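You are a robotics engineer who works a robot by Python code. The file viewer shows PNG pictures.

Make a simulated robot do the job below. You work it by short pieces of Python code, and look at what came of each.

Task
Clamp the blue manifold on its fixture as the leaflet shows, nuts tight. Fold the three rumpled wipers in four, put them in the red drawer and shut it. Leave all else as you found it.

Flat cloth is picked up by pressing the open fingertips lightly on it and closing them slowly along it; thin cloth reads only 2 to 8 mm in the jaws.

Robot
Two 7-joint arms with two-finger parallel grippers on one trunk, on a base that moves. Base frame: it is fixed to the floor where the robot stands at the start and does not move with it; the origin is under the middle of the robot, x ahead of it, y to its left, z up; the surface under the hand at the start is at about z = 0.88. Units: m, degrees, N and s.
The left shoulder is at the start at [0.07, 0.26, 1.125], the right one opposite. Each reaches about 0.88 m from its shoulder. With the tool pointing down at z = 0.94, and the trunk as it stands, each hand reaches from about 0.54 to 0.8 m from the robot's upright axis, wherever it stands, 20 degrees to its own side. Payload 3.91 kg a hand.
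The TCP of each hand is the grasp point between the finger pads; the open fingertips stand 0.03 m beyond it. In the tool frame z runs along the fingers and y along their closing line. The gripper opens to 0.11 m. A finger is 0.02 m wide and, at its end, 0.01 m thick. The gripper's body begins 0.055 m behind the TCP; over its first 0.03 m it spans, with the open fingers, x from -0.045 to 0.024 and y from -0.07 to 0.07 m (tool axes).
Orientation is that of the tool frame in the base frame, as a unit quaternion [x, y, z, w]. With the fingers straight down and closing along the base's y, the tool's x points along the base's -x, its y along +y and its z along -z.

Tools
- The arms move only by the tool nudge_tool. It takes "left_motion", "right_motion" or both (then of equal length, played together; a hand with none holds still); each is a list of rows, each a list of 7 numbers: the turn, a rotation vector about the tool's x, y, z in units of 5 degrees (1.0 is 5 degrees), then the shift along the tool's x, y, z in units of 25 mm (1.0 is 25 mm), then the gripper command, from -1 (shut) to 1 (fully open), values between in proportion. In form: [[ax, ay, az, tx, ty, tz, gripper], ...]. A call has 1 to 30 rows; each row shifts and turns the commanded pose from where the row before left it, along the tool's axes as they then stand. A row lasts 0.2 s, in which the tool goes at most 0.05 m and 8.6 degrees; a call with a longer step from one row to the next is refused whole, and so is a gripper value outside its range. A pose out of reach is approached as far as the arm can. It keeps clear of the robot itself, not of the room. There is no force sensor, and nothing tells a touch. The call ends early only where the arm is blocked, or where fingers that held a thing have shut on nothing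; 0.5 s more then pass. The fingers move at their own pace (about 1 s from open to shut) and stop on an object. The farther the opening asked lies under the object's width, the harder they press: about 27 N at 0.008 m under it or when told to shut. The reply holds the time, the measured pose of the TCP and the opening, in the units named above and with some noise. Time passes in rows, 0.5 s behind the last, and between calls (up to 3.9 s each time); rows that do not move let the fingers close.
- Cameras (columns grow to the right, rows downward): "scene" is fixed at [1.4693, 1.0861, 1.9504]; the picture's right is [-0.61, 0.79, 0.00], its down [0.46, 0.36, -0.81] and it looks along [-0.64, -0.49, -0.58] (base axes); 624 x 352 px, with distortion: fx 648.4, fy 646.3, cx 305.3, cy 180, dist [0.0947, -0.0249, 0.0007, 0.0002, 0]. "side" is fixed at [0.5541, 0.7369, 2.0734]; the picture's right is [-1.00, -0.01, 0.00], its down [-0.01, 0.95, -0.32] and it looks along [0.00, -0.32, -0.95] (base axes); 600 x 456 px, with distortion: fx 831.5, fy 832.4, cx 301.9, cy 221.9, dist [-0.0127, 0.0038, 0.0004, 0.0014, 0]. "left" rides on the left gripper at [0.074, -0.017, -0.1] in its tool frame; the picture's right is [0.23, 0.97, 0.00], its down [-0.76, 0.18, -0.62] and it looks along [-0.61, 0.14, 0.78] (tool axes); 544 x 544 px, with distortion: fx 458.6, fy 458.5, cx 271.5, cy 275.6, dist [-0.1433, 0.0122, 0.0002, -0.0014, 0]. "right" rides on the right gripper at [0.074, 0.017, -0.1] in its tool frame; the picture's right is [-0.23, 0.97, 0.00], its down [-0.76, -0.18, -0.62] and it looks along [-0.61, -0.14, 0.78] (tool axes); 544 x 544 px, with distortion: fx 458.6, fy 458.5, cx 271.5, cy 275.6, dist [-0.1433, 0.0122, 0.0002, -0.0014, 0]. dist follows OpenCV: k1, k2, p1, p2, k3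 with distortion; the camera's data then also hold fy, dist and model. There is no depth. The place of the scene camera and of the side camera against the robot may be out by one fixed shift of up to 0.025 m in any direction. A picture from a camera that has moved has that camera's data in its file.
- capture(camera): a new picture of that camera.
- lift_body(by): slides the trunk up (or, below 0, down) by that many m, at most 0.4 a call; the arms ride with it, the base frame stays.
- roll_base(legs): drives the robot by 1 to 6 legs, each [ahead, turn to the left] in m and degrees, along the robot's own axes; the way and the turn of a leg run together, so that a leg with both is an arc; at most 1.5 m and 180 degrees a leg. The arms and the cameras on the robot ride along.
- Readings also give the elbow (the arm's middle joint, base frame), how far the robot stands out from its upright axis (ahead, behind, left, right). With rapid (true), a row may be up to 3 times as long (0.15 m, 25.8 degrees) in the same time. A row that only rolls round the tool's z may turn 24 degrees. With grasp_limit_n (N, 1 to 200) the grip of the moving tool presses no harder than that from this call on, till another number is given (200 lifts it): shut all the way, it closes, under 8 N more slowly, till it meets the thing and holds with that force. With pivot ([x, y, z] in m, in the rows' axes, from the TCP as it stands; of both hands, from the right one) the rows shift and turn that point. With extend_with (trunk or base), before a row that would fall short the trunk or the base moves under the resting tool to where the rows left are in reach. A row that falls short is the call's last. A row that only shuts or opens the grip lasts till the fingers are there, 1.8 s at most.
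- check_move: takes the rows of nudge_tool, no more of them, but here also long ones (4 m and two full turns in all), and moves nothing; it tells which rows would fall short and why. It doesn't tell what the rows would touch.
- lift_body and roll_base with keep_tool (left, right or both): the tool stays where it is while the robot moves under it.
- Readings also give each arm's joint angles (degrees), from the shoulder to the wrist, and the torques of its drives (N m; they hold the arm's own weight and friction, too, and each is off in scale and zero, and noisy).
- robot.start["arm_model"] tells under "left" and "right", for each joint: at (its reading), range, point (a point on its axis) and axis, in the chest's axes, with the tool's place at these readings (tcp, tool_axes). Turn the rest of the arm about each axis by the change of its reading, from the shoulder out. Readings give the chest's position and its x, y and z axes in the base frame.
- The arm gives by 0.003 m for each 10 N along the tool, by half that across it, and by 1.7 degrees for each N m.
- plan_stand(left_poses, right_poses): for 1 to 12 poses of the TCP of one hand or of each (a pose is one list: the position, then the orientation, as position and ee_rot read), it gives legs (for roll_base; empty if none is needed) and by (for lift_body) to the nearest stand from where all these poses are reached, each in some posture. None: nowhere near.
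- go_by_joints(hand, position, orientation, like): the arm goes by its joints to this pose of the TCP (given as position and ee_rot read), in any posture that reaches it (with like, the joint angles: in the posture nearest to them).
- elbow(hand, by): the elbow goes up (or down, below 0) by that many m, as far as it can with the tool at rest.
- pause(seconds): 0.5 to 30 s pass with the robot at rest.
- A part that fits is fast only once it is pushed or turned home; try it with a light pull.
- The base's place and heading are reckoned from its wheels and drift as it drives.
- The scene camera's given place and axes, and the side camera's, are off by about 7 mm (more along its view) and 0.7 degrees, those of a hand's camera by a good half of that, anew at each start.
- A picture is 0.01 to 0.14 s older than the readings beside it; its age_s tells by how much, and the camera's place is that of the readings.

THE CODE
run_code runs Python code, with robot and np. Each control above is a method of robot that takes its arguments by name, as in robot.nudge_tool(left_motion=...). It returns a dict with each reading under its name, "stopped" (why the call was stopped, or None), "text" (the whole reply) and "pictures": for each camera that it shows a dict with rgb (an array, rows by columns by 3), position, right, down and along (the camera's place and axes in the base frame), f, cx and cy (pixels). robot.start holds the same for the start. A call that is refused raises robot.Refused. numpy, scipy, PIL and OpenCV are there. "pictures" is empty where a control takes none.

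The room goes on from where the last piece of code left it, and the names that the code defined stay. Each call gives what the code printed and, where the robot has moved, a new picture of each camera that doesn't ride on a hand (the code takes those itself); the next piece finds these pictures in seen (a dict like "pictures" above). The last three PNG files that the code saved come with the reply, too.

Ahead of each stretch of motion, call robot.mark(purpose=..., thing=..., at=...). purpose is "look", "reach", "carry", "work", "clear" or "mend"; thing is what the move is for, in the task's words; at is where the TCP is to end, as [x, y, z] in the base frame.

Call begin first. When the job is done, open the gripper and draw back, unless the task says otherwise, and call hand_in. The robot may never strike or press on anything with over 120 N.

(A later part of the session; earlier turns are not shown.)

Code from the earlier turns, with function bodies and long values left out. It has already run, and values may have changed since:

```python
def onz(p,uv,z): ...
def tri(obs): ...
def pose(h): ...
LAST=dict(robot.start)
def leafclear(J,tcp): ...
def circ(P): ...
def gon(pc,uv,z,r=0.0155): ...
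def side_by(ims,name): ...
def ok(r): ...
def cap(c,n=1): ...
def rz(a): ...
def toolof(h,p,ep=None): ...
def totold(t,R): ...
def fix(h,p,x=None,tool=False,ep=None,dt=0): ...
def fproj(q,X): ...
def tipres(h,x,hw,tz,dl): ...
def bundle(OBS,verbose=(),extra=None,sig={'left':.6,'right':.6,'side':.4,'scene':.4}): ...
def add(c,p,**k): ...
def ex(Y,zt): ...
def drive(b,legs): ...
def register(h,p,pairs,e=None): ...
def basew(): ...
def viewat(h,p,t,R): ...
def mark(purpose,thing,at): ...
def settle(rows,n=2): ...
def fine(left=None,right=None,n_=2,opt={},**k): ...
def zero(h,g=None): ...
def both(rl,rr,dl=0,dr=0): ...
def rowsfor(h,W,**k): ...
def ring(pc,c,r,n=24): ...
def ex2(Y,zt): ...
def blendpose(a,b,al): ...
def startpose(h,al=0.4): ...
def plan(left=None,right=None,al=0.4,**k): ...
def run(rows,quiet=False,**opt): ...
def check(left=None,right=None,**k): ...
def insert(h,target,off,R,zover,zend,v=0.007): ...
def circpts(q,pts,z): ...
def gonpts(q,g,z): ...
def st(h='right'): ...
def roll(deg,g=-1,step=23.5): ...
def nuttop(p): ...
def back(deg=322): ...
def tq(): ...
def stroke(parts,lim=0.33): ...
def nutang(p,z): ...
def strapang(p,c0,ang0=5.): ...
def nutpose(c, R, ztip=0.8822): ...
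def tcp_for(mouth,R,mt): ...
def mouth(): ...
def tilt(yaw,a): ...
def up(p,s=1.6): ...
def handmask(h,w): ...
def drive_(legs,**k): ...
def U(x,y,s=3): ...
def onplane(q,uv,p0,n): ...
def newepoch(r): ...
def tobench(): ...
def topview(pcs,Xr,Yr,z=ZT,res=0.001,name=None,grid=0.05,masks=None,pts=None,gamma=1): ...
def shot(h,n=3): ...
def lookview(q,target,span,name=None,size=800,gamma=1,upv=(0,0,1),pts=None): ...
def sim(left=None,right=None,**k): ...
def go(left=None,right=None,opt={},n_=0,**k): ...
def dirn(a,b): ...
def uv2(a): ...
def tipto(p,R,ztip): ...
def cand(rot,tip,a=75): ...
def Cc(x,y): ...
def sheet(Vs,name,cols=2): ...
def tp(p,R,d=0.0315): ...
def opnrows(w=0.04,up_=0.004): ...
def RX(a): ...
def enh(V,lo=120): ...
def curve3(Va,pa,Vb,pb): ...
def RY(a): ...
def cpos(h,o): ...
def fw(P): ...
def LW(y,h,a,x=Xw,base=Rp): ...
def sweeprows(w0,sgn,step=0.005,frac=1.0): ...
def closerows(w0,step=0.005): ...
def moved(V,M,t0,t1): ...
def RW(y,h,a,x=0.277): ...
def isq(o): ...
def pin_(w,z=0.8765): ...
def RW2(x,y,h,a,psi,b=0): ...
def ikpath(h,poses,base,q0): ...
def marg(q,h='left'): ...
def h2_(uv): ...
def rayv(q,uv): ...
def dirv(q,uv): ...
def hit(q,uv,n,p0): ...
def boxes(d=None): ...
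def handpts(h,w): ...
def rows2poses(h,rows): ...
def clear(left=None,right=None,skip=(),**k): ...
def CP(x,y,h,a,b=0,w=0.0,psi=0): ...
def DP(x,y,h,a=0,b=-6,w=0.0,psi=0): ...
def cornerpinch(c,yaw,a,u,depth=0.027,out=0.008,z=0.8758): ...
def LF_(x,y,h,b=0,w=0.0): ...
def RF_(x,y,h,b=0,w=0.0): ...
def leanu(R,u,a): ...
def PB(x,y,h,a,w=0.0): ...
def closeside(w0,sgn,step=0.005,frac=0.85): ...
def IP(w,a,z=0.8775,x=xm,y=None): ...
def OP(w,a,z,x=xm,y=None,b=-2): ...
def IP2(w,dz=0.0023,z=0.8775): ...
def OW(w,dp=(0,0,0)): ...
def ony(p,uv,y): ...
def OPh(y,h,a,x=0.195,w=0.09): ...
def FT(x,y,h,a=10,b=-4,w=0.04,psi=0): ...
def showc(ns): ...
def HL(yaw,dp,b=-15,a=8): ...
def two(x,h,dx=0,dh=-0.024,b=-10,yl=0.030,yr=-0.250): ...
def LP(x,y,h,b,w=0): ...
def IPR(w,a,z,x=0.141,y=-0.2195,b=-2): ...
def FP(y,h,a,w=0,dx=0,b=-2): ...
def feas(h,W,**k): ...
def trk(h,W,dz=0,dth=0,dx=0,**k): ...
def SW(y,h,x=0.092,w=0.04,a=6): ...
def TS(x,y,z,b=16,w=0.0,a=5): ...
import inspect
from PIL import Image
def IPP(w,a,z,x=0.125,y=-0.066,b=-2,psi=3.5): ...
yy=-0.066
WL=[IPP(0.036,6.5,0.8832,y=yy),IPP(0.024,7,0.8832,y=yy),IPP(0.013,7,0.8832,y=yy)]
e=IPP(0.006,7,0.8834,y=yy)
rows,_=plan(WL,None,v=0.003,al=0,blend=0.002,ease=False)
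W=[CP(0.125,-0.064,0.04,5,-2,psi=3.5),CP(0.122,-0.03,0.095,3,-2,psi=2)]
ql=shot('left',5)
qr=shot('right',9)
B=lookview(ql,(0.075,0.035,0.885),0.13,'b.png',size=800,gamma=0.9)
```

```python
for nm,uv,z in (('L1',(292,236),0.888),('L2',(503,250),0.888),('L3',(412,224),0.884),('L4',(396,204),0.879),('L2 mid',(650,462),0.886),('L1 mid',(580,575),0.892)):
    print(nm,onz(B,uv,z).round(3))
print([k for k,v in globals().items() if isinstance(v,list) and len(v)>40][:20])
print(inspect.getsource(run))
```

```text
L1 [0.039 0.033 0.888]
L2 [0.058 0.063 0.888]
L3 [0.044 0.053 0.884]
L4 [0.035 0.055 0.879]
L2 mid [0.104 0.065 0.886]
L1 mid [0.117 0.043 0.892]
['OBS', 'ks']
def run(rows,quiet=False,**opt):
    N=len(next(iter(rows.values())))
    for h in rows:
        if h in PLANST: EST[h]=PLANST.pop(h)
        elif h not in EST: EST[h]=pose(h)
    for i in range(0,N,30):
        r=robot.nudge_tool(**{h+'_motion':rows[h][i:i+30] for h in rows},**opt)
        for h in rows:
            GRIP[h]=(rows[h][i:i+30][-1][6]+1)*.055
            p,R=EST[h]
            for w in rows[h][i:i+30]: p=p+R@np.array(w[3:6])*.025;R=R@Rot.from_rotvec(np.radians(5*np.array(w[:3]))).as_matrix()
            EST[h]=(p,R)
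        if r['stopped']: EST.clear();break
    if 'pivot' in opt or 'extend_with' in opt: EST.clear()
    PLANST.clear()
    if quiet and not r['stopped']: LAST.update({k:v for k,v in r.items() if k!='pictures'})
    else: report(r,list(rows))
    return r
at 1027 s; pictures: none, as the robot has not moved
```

```python
mark('mend','purple wiper',IPP(0.058,6,0.8825,y=-0.058)[0])
W=[CP(0.125,-0.064,0.045,6,-2,psi=3.5),CP(0.125,-0.081,0.016,9,-2,psi=3.5)]
print(feas('left',W,v=0.018,blend=0.02))
r=go(W,None,v=0.018,blend=0.02)
W=[IPP(0.045,8,0.897,y=-0.077),IPP(0.056,7,0.912,y=-0.060)]
r=go(W,None,n=6,al=0,blend=0.005)
ql=shot('left',5); qr=shot('right',7)
B=topview([ql],(0.0,0.26),(-0.2,0.12),z=0.888,res=0.0004,name='b.png',gamma=0.8)
C=lookview(qr,(0.06,-0.04,0.89),0.13,'c.png',size=800,gamma=0.5)
```

```text
True
t 1028.8 stopped: None base [1.4021, 1.0059, -83.7] chest z 1.2793
  left [ 0.1239 -0.0868  0.9239] yaw -177.1 z [ 0.038  0.153 -0.987] w 0.0026 q [92.2, -20.2, -124.1, 54.5, -70.1, 17.3, -11.0] tq [21.47, -0.25, 3.21, -3.62, -0.35, -0.25, -0.1] elb [1.552, 0.605, 1.275]
t 1030.4 stopped: None base [1.4021, 1.0059, -83.8] chest z 1.2793
  left [ 0.1259 -0.0927  0.9396] yaw -177.0 z [ 0.038  0.124 -0.992] w 0.0545 q [93.9, -19.2, -122.0, 55.9, -70.2, 17.5, -10.7] tq [20.53, -0.34, 3.6, -3.88, -0.4, -0.06, -0.2] elb [1.558, 0.603, 1.286]
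at 1030 s; pictures: scene, side, b.png, c.png
```

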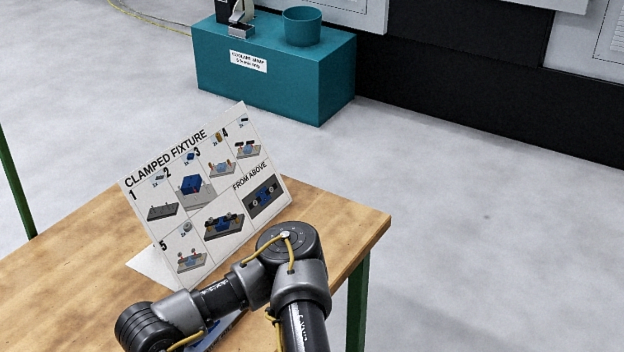

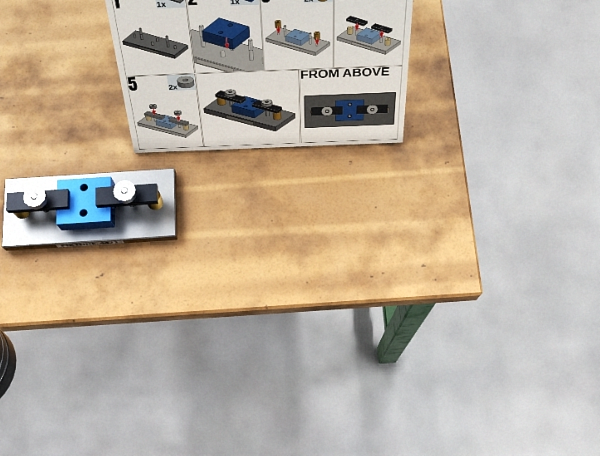

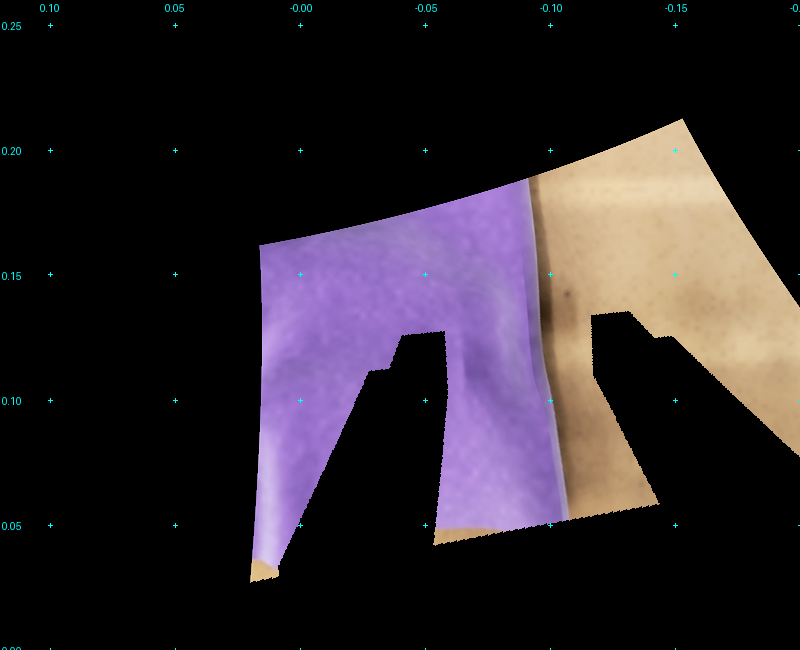

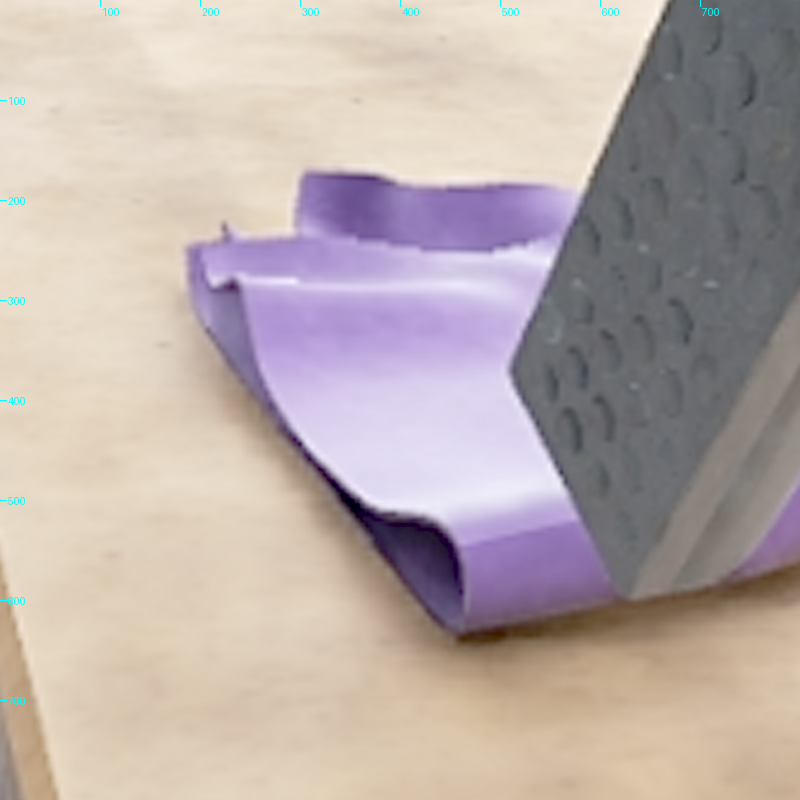

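```python
yy=-0.052
r=go([IPP(0.056,5.5,0.905,y=yy),IPP(0.056,5,0.8828,y=yy)],None,v=0.012,n_=1,blend=0.006); st('left')
WL=[IPP(0.045,6,0.8832,y=yy),IPP(0.034,7.5,0.8832,y=yy),IPP(0.023,9.5,0.8832,y=yy),IPP(0.013,10.5,0.8832,y=yy)]
e=IPP(0.006,10.5,0.8834,y=yy);WL.append((e[0],e[1],0.0))
rows,_=plan(WL,None,v=0.003,al=0,blend=0.002,ease=False); print(len(rows['left']))
c=robot.check_move(left_motion=rows['left']); print(c['text'][:200])
if ok(c):
    r=run({'left':rows['left']+[[0,0,0,0,0,0,-1]]}); st('left')
ql=shot('left',5); qr=shot('right',5)
B=lookview(ql,(0.125,-0.05,0.885),0.2,'b.png',size=800,gamma=0.8)
C=lookview(qr,(0.07,-0.04,0.89),0.16,'c.png',size=800,gamma=0.5)
```

```text
t 1031.7 stopped: None base [1.4021, 1.0059, -83.7] chest z 1.2804
  left [ 0.1251 -0.083   0.9129] yaw -176.9 z [ 0.035  0.084 -0.996] w 0.0545 q [91.5, -16.4, -123.2, 58.5, -65.6, 15.3, -9.7] tq [18.25, -0.67, 3.33, -2.55, -0.04, -0.26, -0.14] elb [1.576, 0.598, 1.273]
  meas z 0.9129 cmd z 0.9114  xy err [-0.0006 -0.0004]  yaw lag 0.1
8
every row is in reach
t 1033.8 stopped: None base [1.4021, 1.0059, -83.7] chest z 1.2802
  left [ 0.1239 -0.0607  0.9125] yaw -177.1 z [ 0.035  0.179 -0.983] w 0.0032 q [91.9, -17.3, -125.5, 58.5, -69.1, 15.6, -10.0] tq [20.96, -0.02, 3.32, -3.07, -0.52, -0.23, -0.09] elb [1.571, 0.6, 1.274]
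  meas z 0.9125 cmd z 0.9131  xy err [-0.0005 -0.0001]  yaw lag 0.0
at 1034 s; pictures: scene, side, b.png, c.png
```

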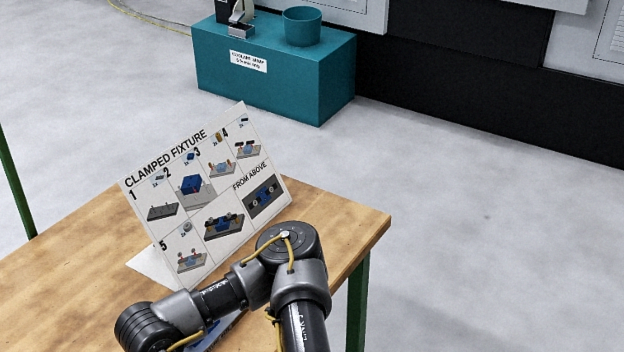

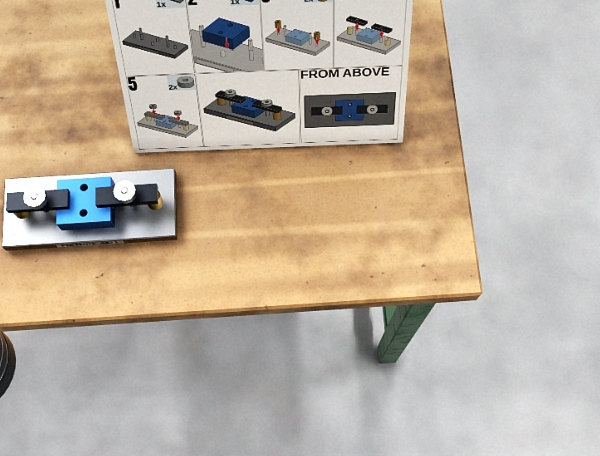

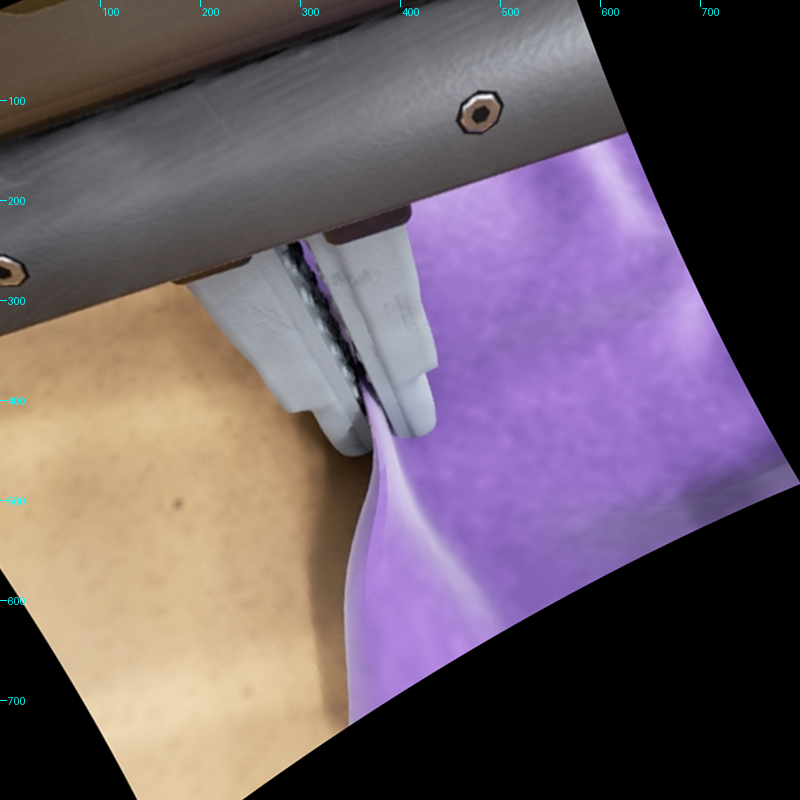

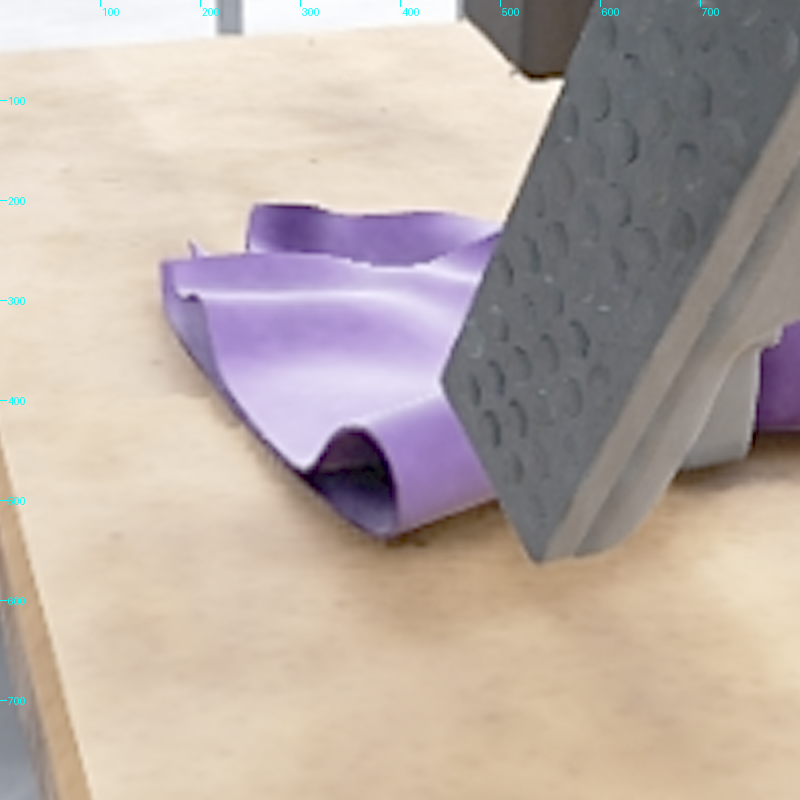

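```python
mark('carry','purple wiper',DP(-0.125,0.172,0.025,2,-4)[0])
W=[CP(0.125,-0.048,0.04,7,-2,psi=3.5),CP(0.122,-0.012,0.10,3,-2,psi=2)]
r=go(W,None,v=0.018,al=0,blend=0.02)
ql=shot('left',5); qr=shot('right',9)
B=lookview(ql,(0.10,0.0,0.91),0.2,'b.png',size=800,gamma=0.8)
C=lookview(qr,(0.07,-0.01,0.93),0.15,'c.png',size=900,gamma=0.42)
```

```text
t 1035.9 stopped: None base [1.4021, 1.0059, -83.8] chest z 1.2802
  left [ 0.1208 -0.0133  1.0078] yaw -178.5 z [ 0.033  0.053 -0.998] w 0.0032 q [102.6, -1.1, -114.8, 80.7, -70.0, 14.1, -7.6] tq [21.84, 0.82, 5.02, -3.36, -0.27, -0.02, -0.17] elb [1.673, 0.594, 1.35]
at 1036 s; pictures: scene, side, b.png, c.png
```

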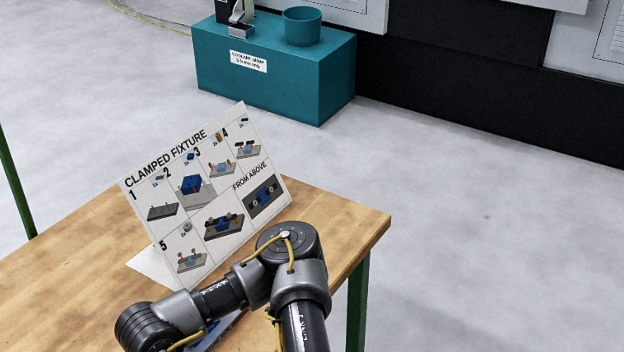

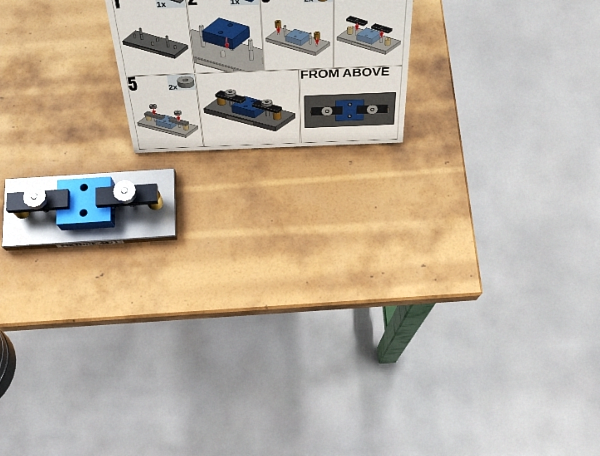

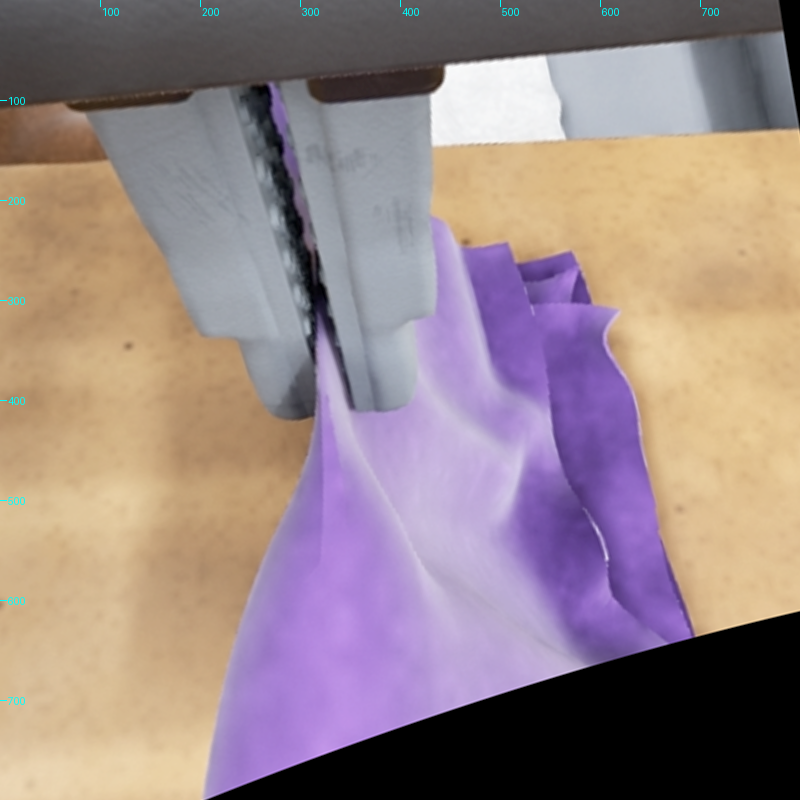

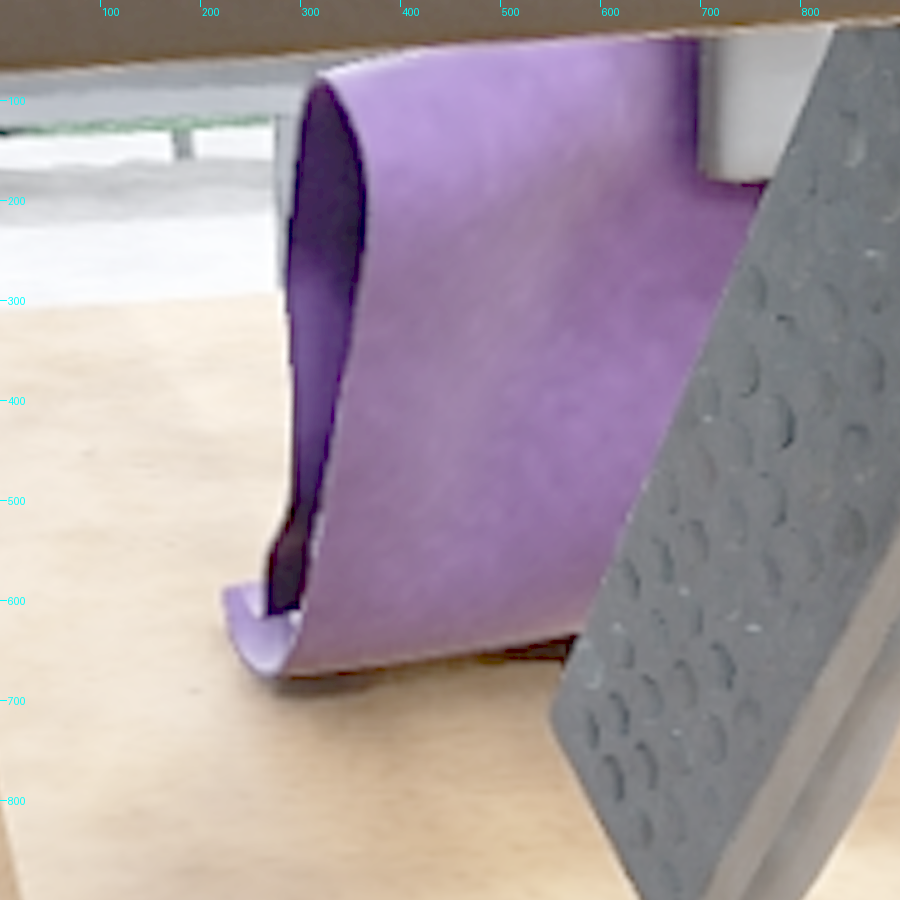

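```python
Rl=tilt(24,42); cam=np.array([-0.165,-0.085,0.985]); pl=cam-Rl@np.array([0.074,0.017,-0.1]); print(pl)
WR=[(np.array([-0.04,-0.16,0.985]),tilt(62,36),0.105),(pl,Rl,0.105)]
clear(None,WR,v=0.033,w=8); sim(None,WR,v=0.033,w=8)
```

```text
[-0.0467 -0.0509  0.9602]
right 12 rows; wrist 0.301..0.363 {'bench': (0.053, 'finger', 11)} end [-0.047 -0.051  0.96 ]
   right hand would fall short: row 9, 10, 11, 12 (row 9: joint 7 at its end (1 is at the shoulder); short by 0.006 m and 2.0 degrees; another posture of the arm reaches the last pose; with extend_with the robot looks for a place from which the rows are in reach)
right 12 rows; end q [ 104.   -8. -147.  133.  -20.  -66.  172.] max err 6.35 elbow [ 0.01 -0.24  1.35]
at 1036 s; pictures: scene, side
```

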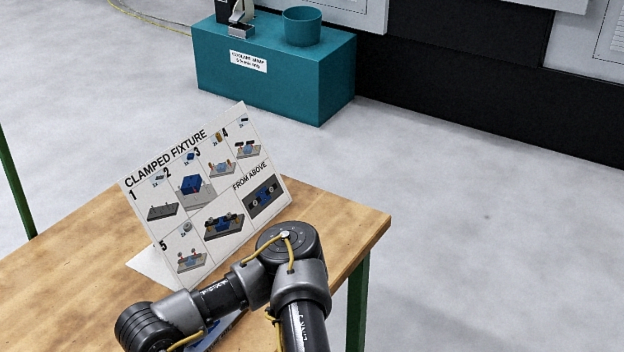

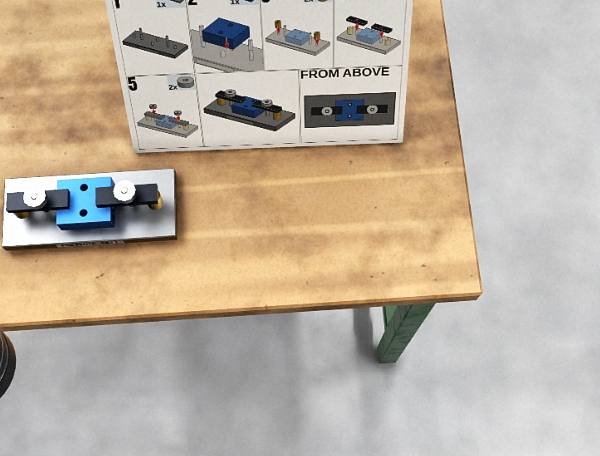

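```python
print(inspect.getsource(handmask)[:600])
m=handmask('right',0.105)
def vis(p,R,T):
    q=dict(qr); q['position']=p+R@np.array([0.074,0.017,-0.1])
    R0=pose('right')[1]
    for k in('right','down','along'): q[k]=R@(R0.T@qr[k])
    uv=fproj(q,np.array(T)); 
    return [bool(5<u<539 and 5<v<539 and m[int(v),int(u)]>0) for u,v in uv],uv.round()
T=[(0.05,-0.02,1.0),(0.05,-0.02,0.96),(0.05,0.0,0.89),(0.12,-0.012,0.99)]
for az in (38,44,50):
  for t in (42,50):
    for cy in (-0.085,-0.105):
        Rl=tilt(az,t); cam=np.array([-0.155,cy,0.985]); pl=cam-Rl@np.array([0.074,0.017,-0.1])
        WR=[(pl,Rl,0.105)]
        v_,uv=vis(pl,Rl,T)
        print(az,t,cy,pl.round(3),v_,uv[1],feas('right',WR,v=0.033,w=8))
```

```text
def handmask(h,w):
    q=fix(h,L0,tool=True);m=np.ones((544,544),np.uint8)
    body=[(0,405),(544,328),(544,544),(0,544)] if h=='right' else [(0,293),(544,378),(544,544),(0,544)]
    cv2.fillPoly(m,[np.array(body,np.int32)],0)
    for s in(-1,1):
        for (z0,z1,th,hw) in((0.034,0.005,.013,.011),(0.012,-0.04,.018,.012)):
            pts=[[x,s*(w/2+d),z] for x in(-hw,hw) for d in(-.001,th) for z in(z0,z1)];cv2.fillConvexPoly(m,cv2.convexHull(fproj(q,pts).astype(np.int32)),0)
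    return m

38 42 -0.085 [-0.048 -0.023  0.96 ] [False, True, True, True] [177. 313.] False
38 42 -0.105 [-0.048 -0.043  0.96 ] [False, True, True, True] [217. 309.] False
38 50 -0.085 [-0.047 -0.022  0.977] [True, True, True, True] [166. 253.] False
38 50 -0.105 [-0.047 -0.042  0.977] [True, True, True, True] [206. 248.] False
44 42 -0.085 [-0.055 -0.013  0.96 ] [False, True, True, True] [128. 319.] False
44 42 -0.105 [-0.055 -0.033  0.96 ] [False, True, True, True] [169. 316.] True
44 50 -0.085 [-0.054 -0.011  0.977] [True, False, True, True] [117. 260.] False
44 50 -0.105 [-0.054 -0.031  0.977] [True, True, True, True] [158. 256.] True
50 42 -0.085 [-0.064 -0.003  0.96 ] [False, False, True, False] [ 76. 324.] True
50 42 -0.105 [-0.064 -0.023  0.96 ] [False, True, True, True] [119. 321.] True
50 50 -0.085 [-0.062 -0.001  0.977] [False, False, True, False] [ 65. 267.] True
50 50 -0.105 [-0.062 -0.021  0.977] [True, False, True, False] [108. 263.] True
at 1036 s; pictures: scene, side
```

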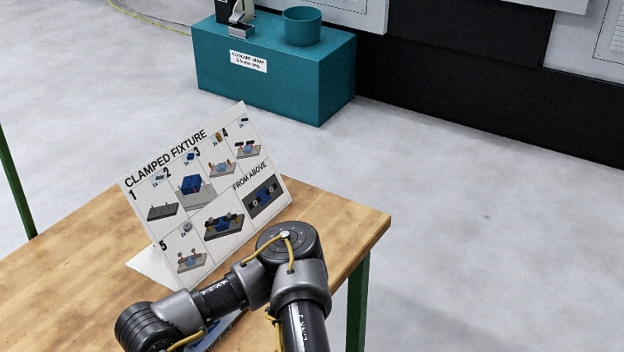

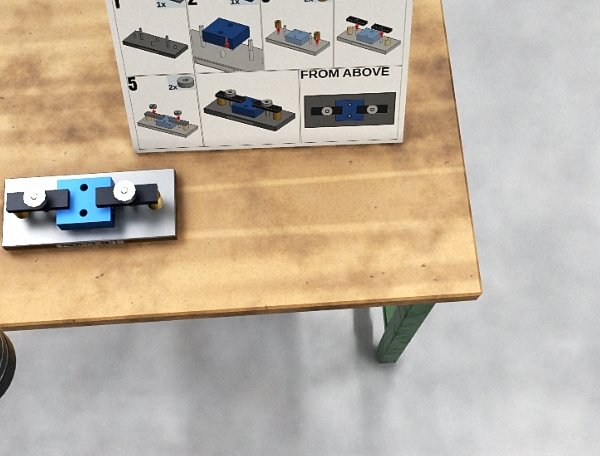

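```python
Rl=tilt(44,50); cam=np.array([-0.155,-0.105,0.985]); pl=cam-Rl@np.array([0.074,0.017,-0.1])
WR=[(pl,Rl,0.105)]
clear(None,WR,v=0.033,w=8)
mark('look','purple wiper',pl)
r=go(None,WR,v=0.033,w=8)
qr=shot('right',9)
C=lookview(qr,(0.06,-0.015,0.945),0.16,'c.png',size=1000,gamma=0.5)
Image.fromarray(qr['rgb']).save('a.png')
```

```text
right 10 rows; wrist 0.306..0.362 {} end [-0.054 -0.031  0.977]
   every row is in reach
t 1038.9 stopped: None base [1.4021, 1.0059, -83.8] chest z 1.2787
  right [-0.0536 -0.0302  0.9779] yaw 43.8 z [ 0.548  0.537 -0.642] w 0.105 q [109.8, -20.1, -146.6, 135.6, -21.0, -72.7, 173.1] tq [14.94, 0.77, 2.8, 2.28, 0.2, -0.75, 0.05] elb [1.332, 0.589, 1.373]
at 1039 s; pictures: scene, side, c.png, a.png
```

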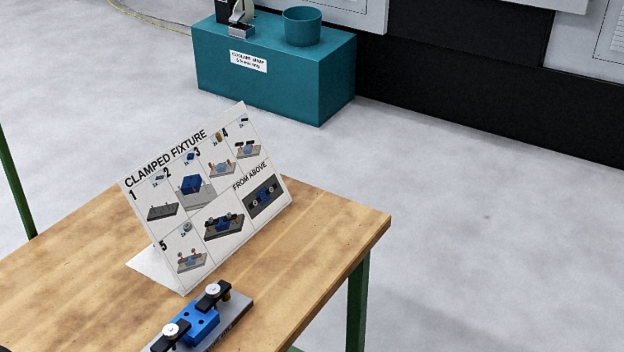

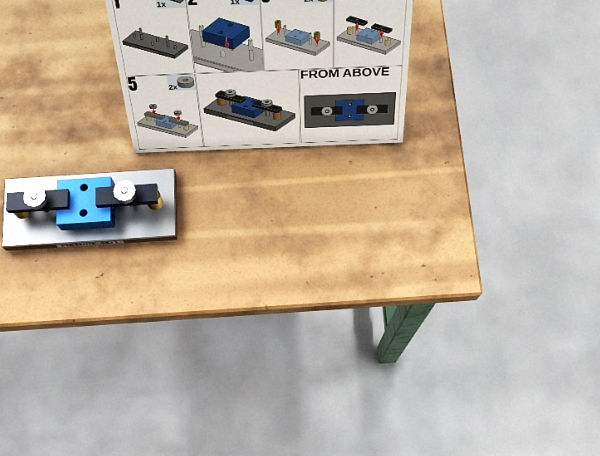

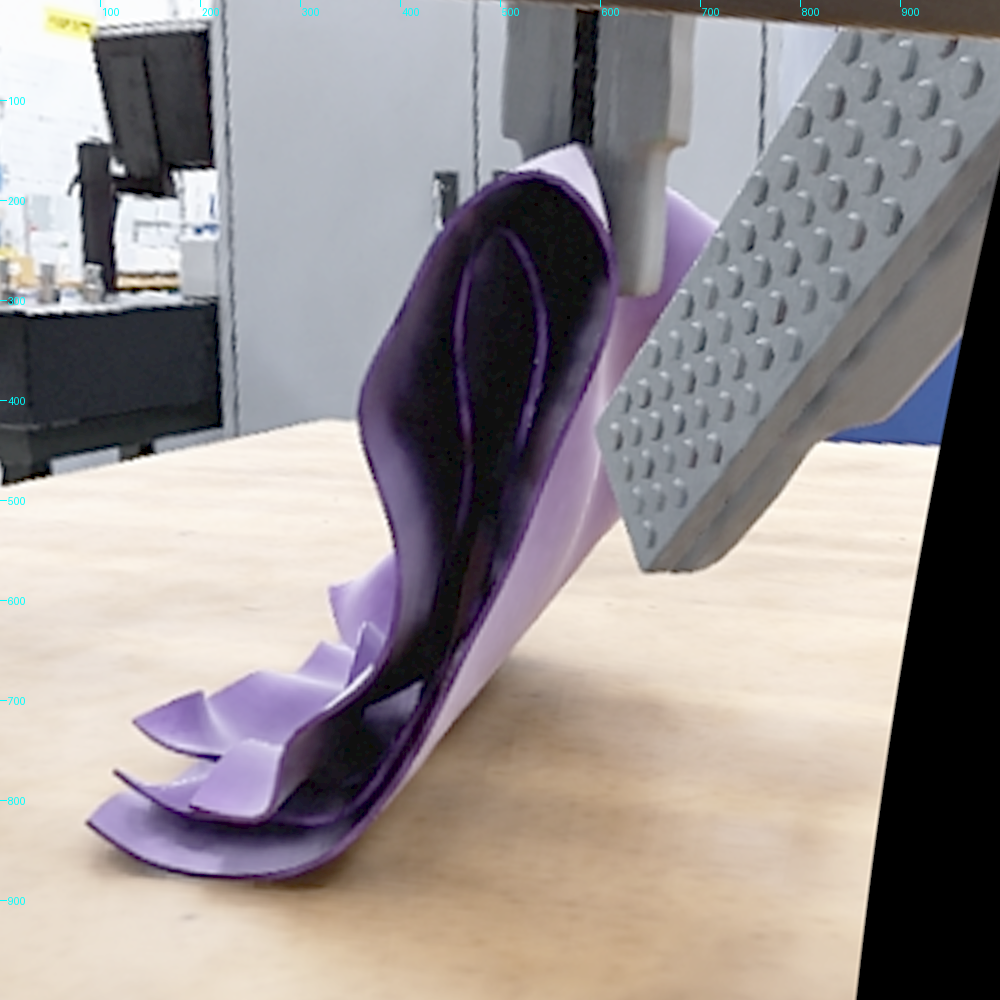

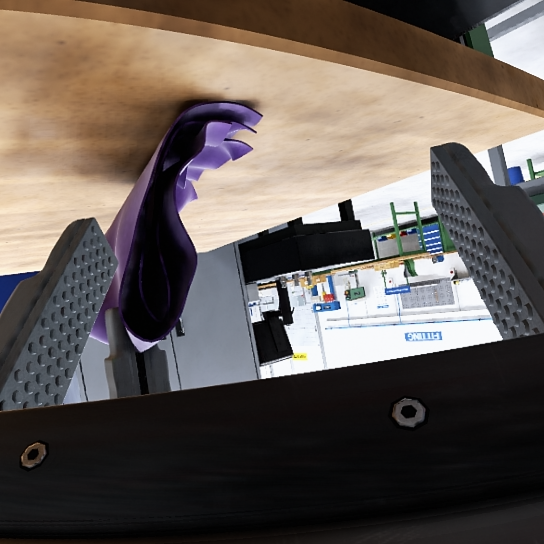

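```python
mark('carry','purple wiper',DP(-0.125,0.07,0.04,10,-4)[0])
W=[CP(0.118,0.022,0.132,-13,-1,psi=1),CP(0.11,0.06,0.168,-28,2)]
clear(W,None,v=0.018,blend=0.02)
r=go(W,None,v=0.018,blend=0.02)
robot.pause(seconds=0.5)
ql=shot('left',5); qr=shot('right',7)
C=lookview(qr,(0.09,0.055,0.975),0.24,'c.png',size=900,gamma=0.6)
Image.fromarray(ql['rgb']).resize((816,816)).save('b.png')
```

```text
left 8 rows; wrist 0.481..0.527 {} end [0.111 0.075 1.073]
   every row is in reach
t 1041.5 stopped: None base [1.4021, 1.0059, -83.8] chest z 1.2787
  left [0.1114 0.0756 1.0731] yaw 179.4 z [-0.035 -0.471 -0.881] w 0.0032 q [102.3, 32.1, -104.7, 98.6, -54.1, 21.6, -17.9] tq [20.89, -2.1, 6.82, -2.41, 0.82, 0.08, -0.12] elb [1.878, 0.658, 1.343]
at 1043 s; pictures: scene, side, c.png, b.png
```

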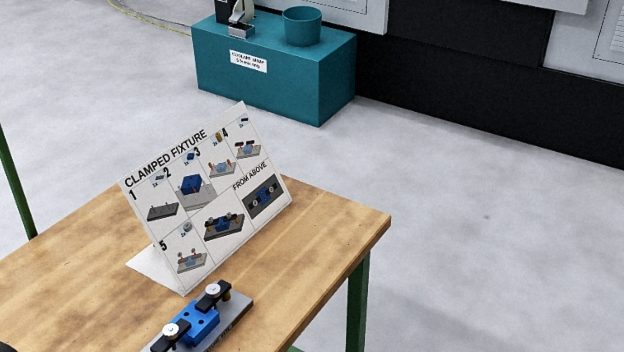

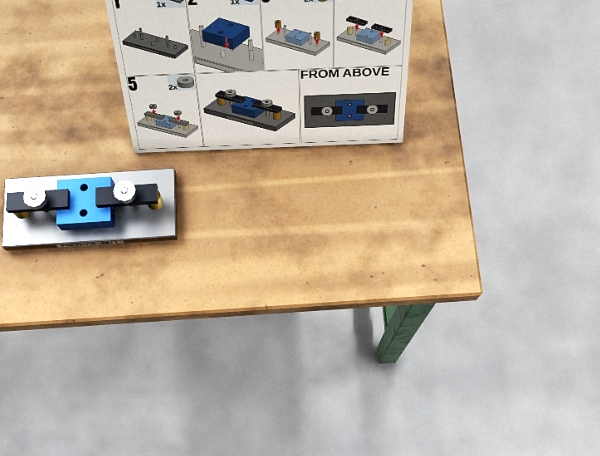

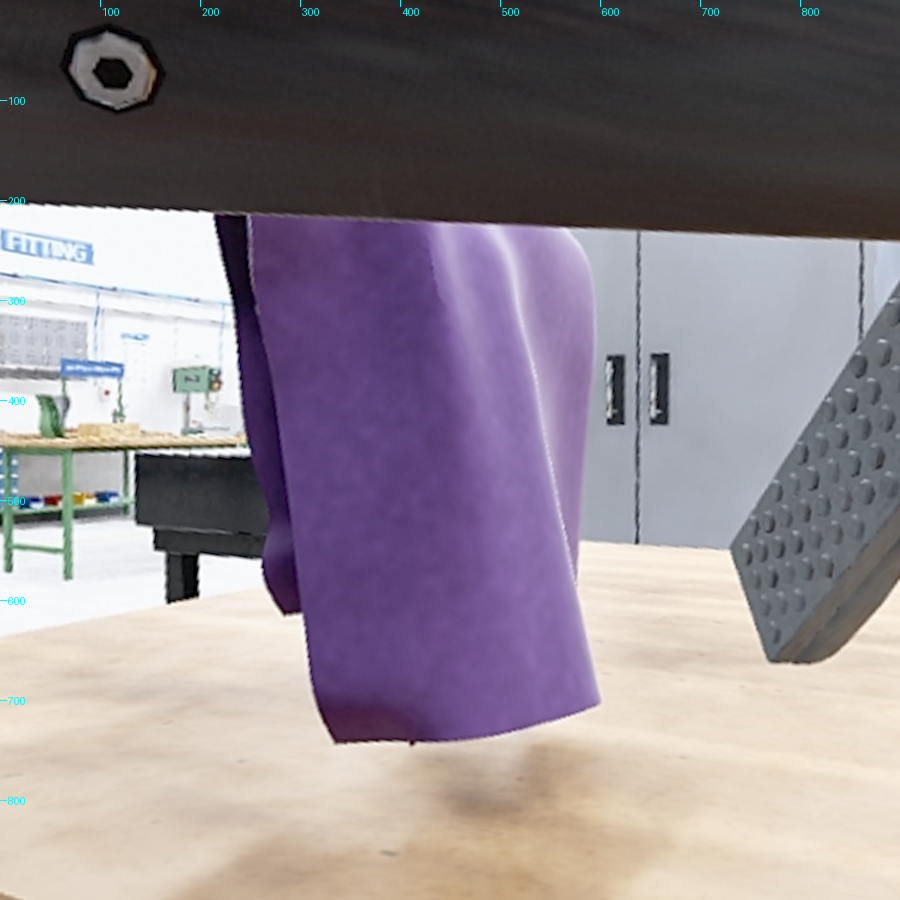

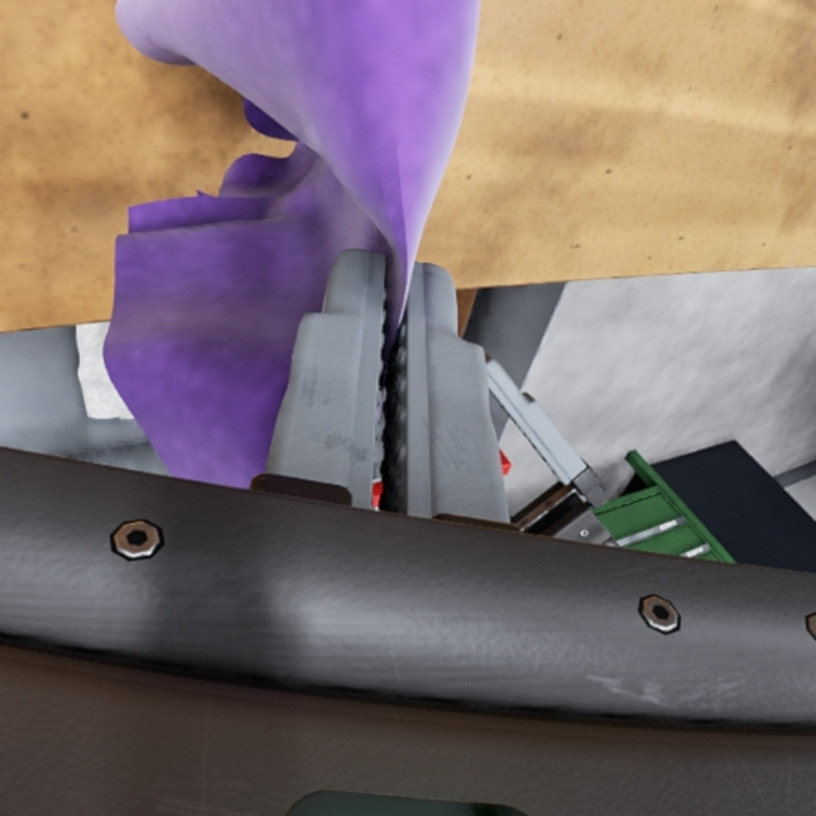

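```python
Lq=dict(ql)
for nm,uv,z in (('L4 corner',(130,206),0.905),('L1 corner',(118,236),0.93),('L2 corner',(198,192),0.905),('inner bulge',(240,158),0.91),('apex',(298,142),0.92),('tube bulge',(246,100),0.91),('tube wing end',(150,60),0.93),('tube wing end2',(118,10),0.95)):
    print(nm,onz(ql,(uv[0]/1.5,uv[1]/1.5),z).round(3))
print(tri([(C,(335,742)),(ql,(130/1.5,206/1.5))]),tri([(C,(285,612)),(ql,(118/1.5,236/1.5))]),tri([(C,(412,744)),(ql,(198/1.5,192/1.5))]))
WL=[CP(0.0,0.125,0.174,-21,7),CP(-0.10,0.135,0.168,-17,13),DP(-0.127,0.135,0.20,-13,6)]
WR=[(np.array([-0.07,-0.13,0.97]),tilt(80,44),0.105),(np.array([-0.085,-0.14,0.96]),tilt(100,42),0.105)]
clear(WL,WR,v=0.026,blend=0.03)
```

```text
L4 corner [0.062 0.091 0.905]
L1 corner [0.064 0.099 0.93 ]
L2 corner [0.068 0.065 0.905]
inner bulge [0.084 0.051 0.91 ]
apex [0.095 0.033 0.92 ]
tube bulge [0.106 0.051 0.91 ]
tube wing end [0.124 0.09  0.93 ]
tube wing end2 [0.143 0.103 0.95 ]
(array([0.0647, 0.0837, 0.8994]), [0.0077, 0.0077]) (array([0.0671, 0.097 , 0.9317]), [0.0031, 0.0031]) (array([0.0688, 0.0593, 0.9009]), [0.0054, 0.0054])
left 15 rows; wrist 0.293..0.472 {} end [-0.124  0.142  0.953]
right 15 rows; wrist 0.309..0.347 {'bench': (0.056, 'finger', 13)} end [-0.085 -0.14   0.96 ]
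   every row is in reach
at 1043 s; pictures: scene, side
```

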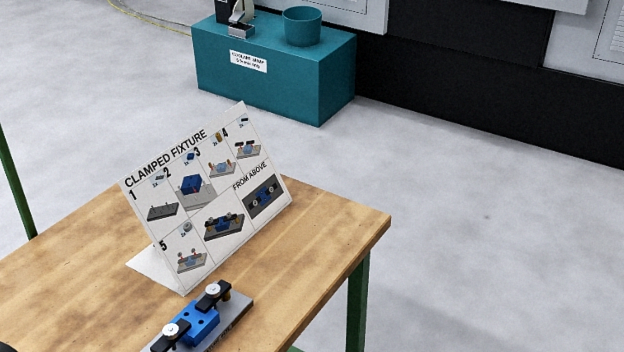

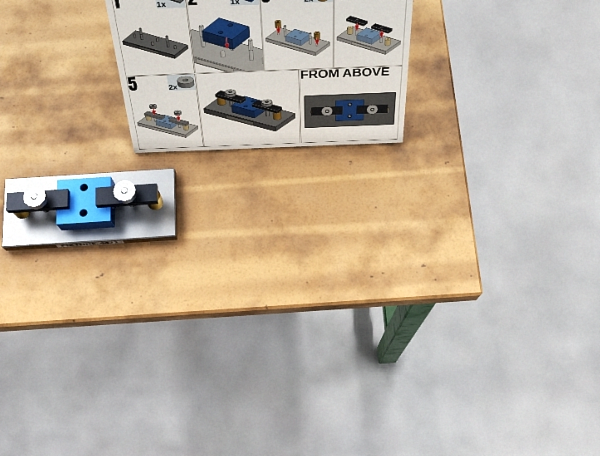

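```python
r=go(WL,WR,v=0.026,blend=0.03)
robot.pause(seconds=0.5)
ql=shot('left',5); qr=shot('right',7)
C=lookview(qr,(-0.125,0.135,0.84),0.28,'c.png',size=900,gamma=0.7)
Image.fromarray(ql['rgb']).resize((816,816)).save('b.png')
```

```text
t 1046.5 stopped: None base [1.4021, 1.0059, -83.7] chest z 1.2793
  left [-0.1241  0.1425  0.9525] yaw 179.7 z [-0.102 -0.231 -0.967] w 0.0032 q [90.8, 39.3, -112.1, 142.0, -61.3, -12.3, 6.4] tq [14.54, -0.47, 4.26, 0.79, 0.38, 0.1, -0.18] elb [1.918, 0.682, 1.272]
  right [-0.0851 -0.1394  0.9604] yaw 99.6 z [-0.117  0.66  -0.742] w 0.105 q [87.9, 39.4, -119.9, 130.9, -24.9, -8.0, 67.4] tq [16.75, -1.65, 6.58, 2.95, 1.32, 0.24, 0.1] elb [0.967, 0.577, 1.253]
at 1048 s; pictures: scene, side, c.png, b.png
```

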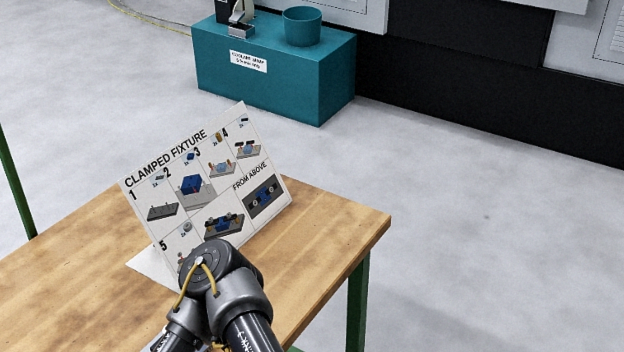

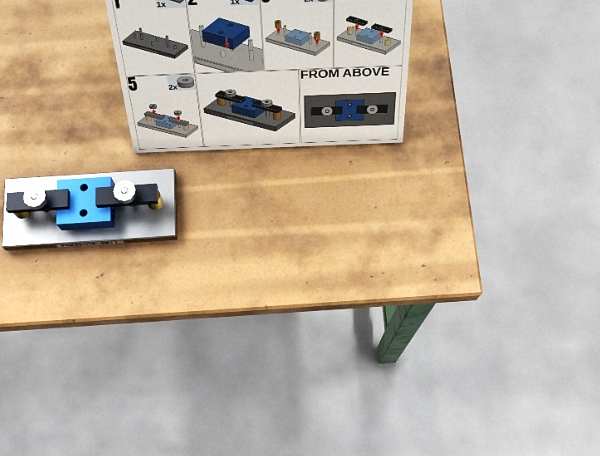

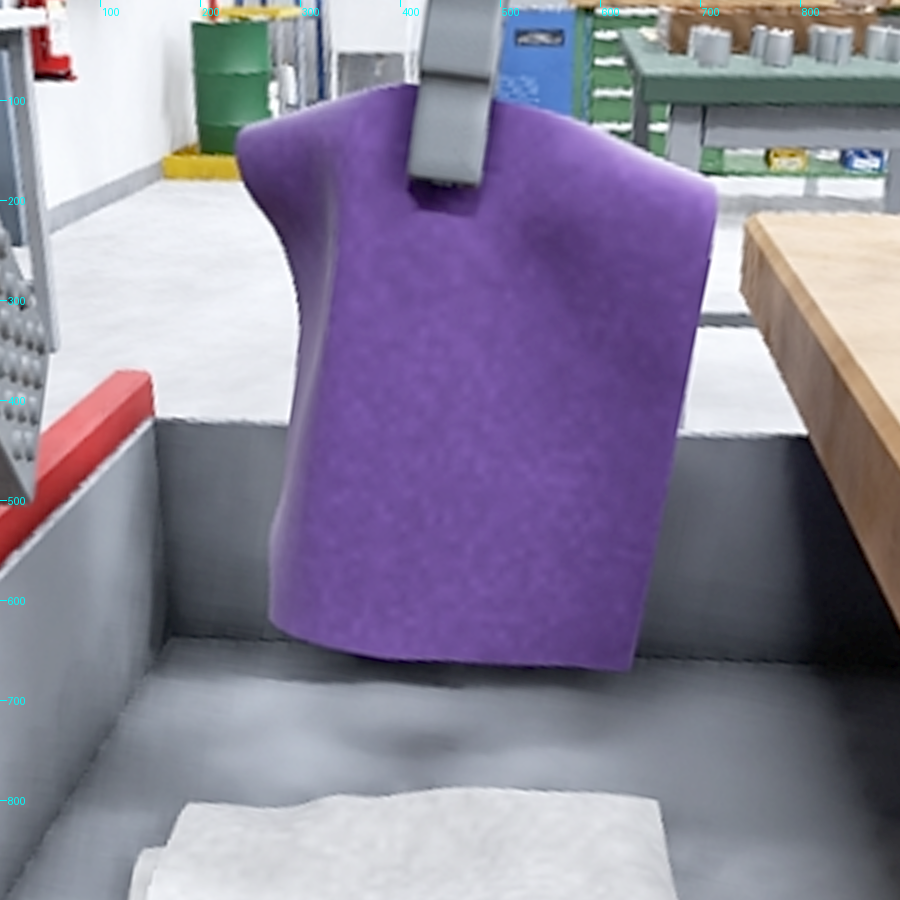

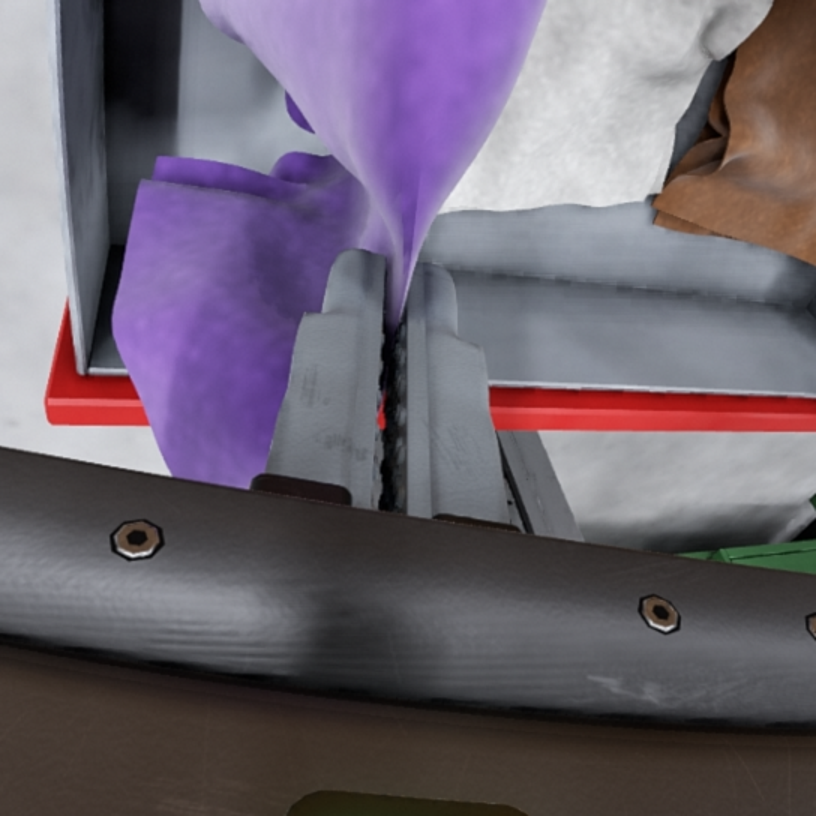

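```python
WL=[DP(-0.127,0.150,0.186,-6,7,psi=20),DP(-0.127,0.182,0.172,-2,6,psi=16)]
clear(WL,None,v=0.012,w=4,blend=0.015)
r=go(WL,None,v=0.012,w=4,blend=0.015)
ql=shot('left',5); qr=shot('right',7)
C=lookview(qr,(-0.125,0.18,0.81),0.28,'c.png',size=900,gamma=0.7)
Image.fromarray(ql['rgb']).resize((816,816)).save('b.png')
```

```text
left 10 rows; wrist 0.295..0.306 {} end [-0.124  0.183  0.925]
   every row is in reach
t 1050.5 stopped: None base [1.4021, 1.0059, -83.8] chest z 1.2786
  left [-0.1239  0.1828  0.925 ] yaw -164.4 z [-0.1   -0.03  -0.994] w 0.0032 q [91.5, 34.9, -118.9, 139.8, -67.2, -14.8, 25.0] tq [14.99, -1.55, 3.48, 1.22, -0.11, -0.01, -0.1] elb [1.897, 0.665, 1.2721]
at 1051 s; pictures: scene, side, c.png, b.png
```

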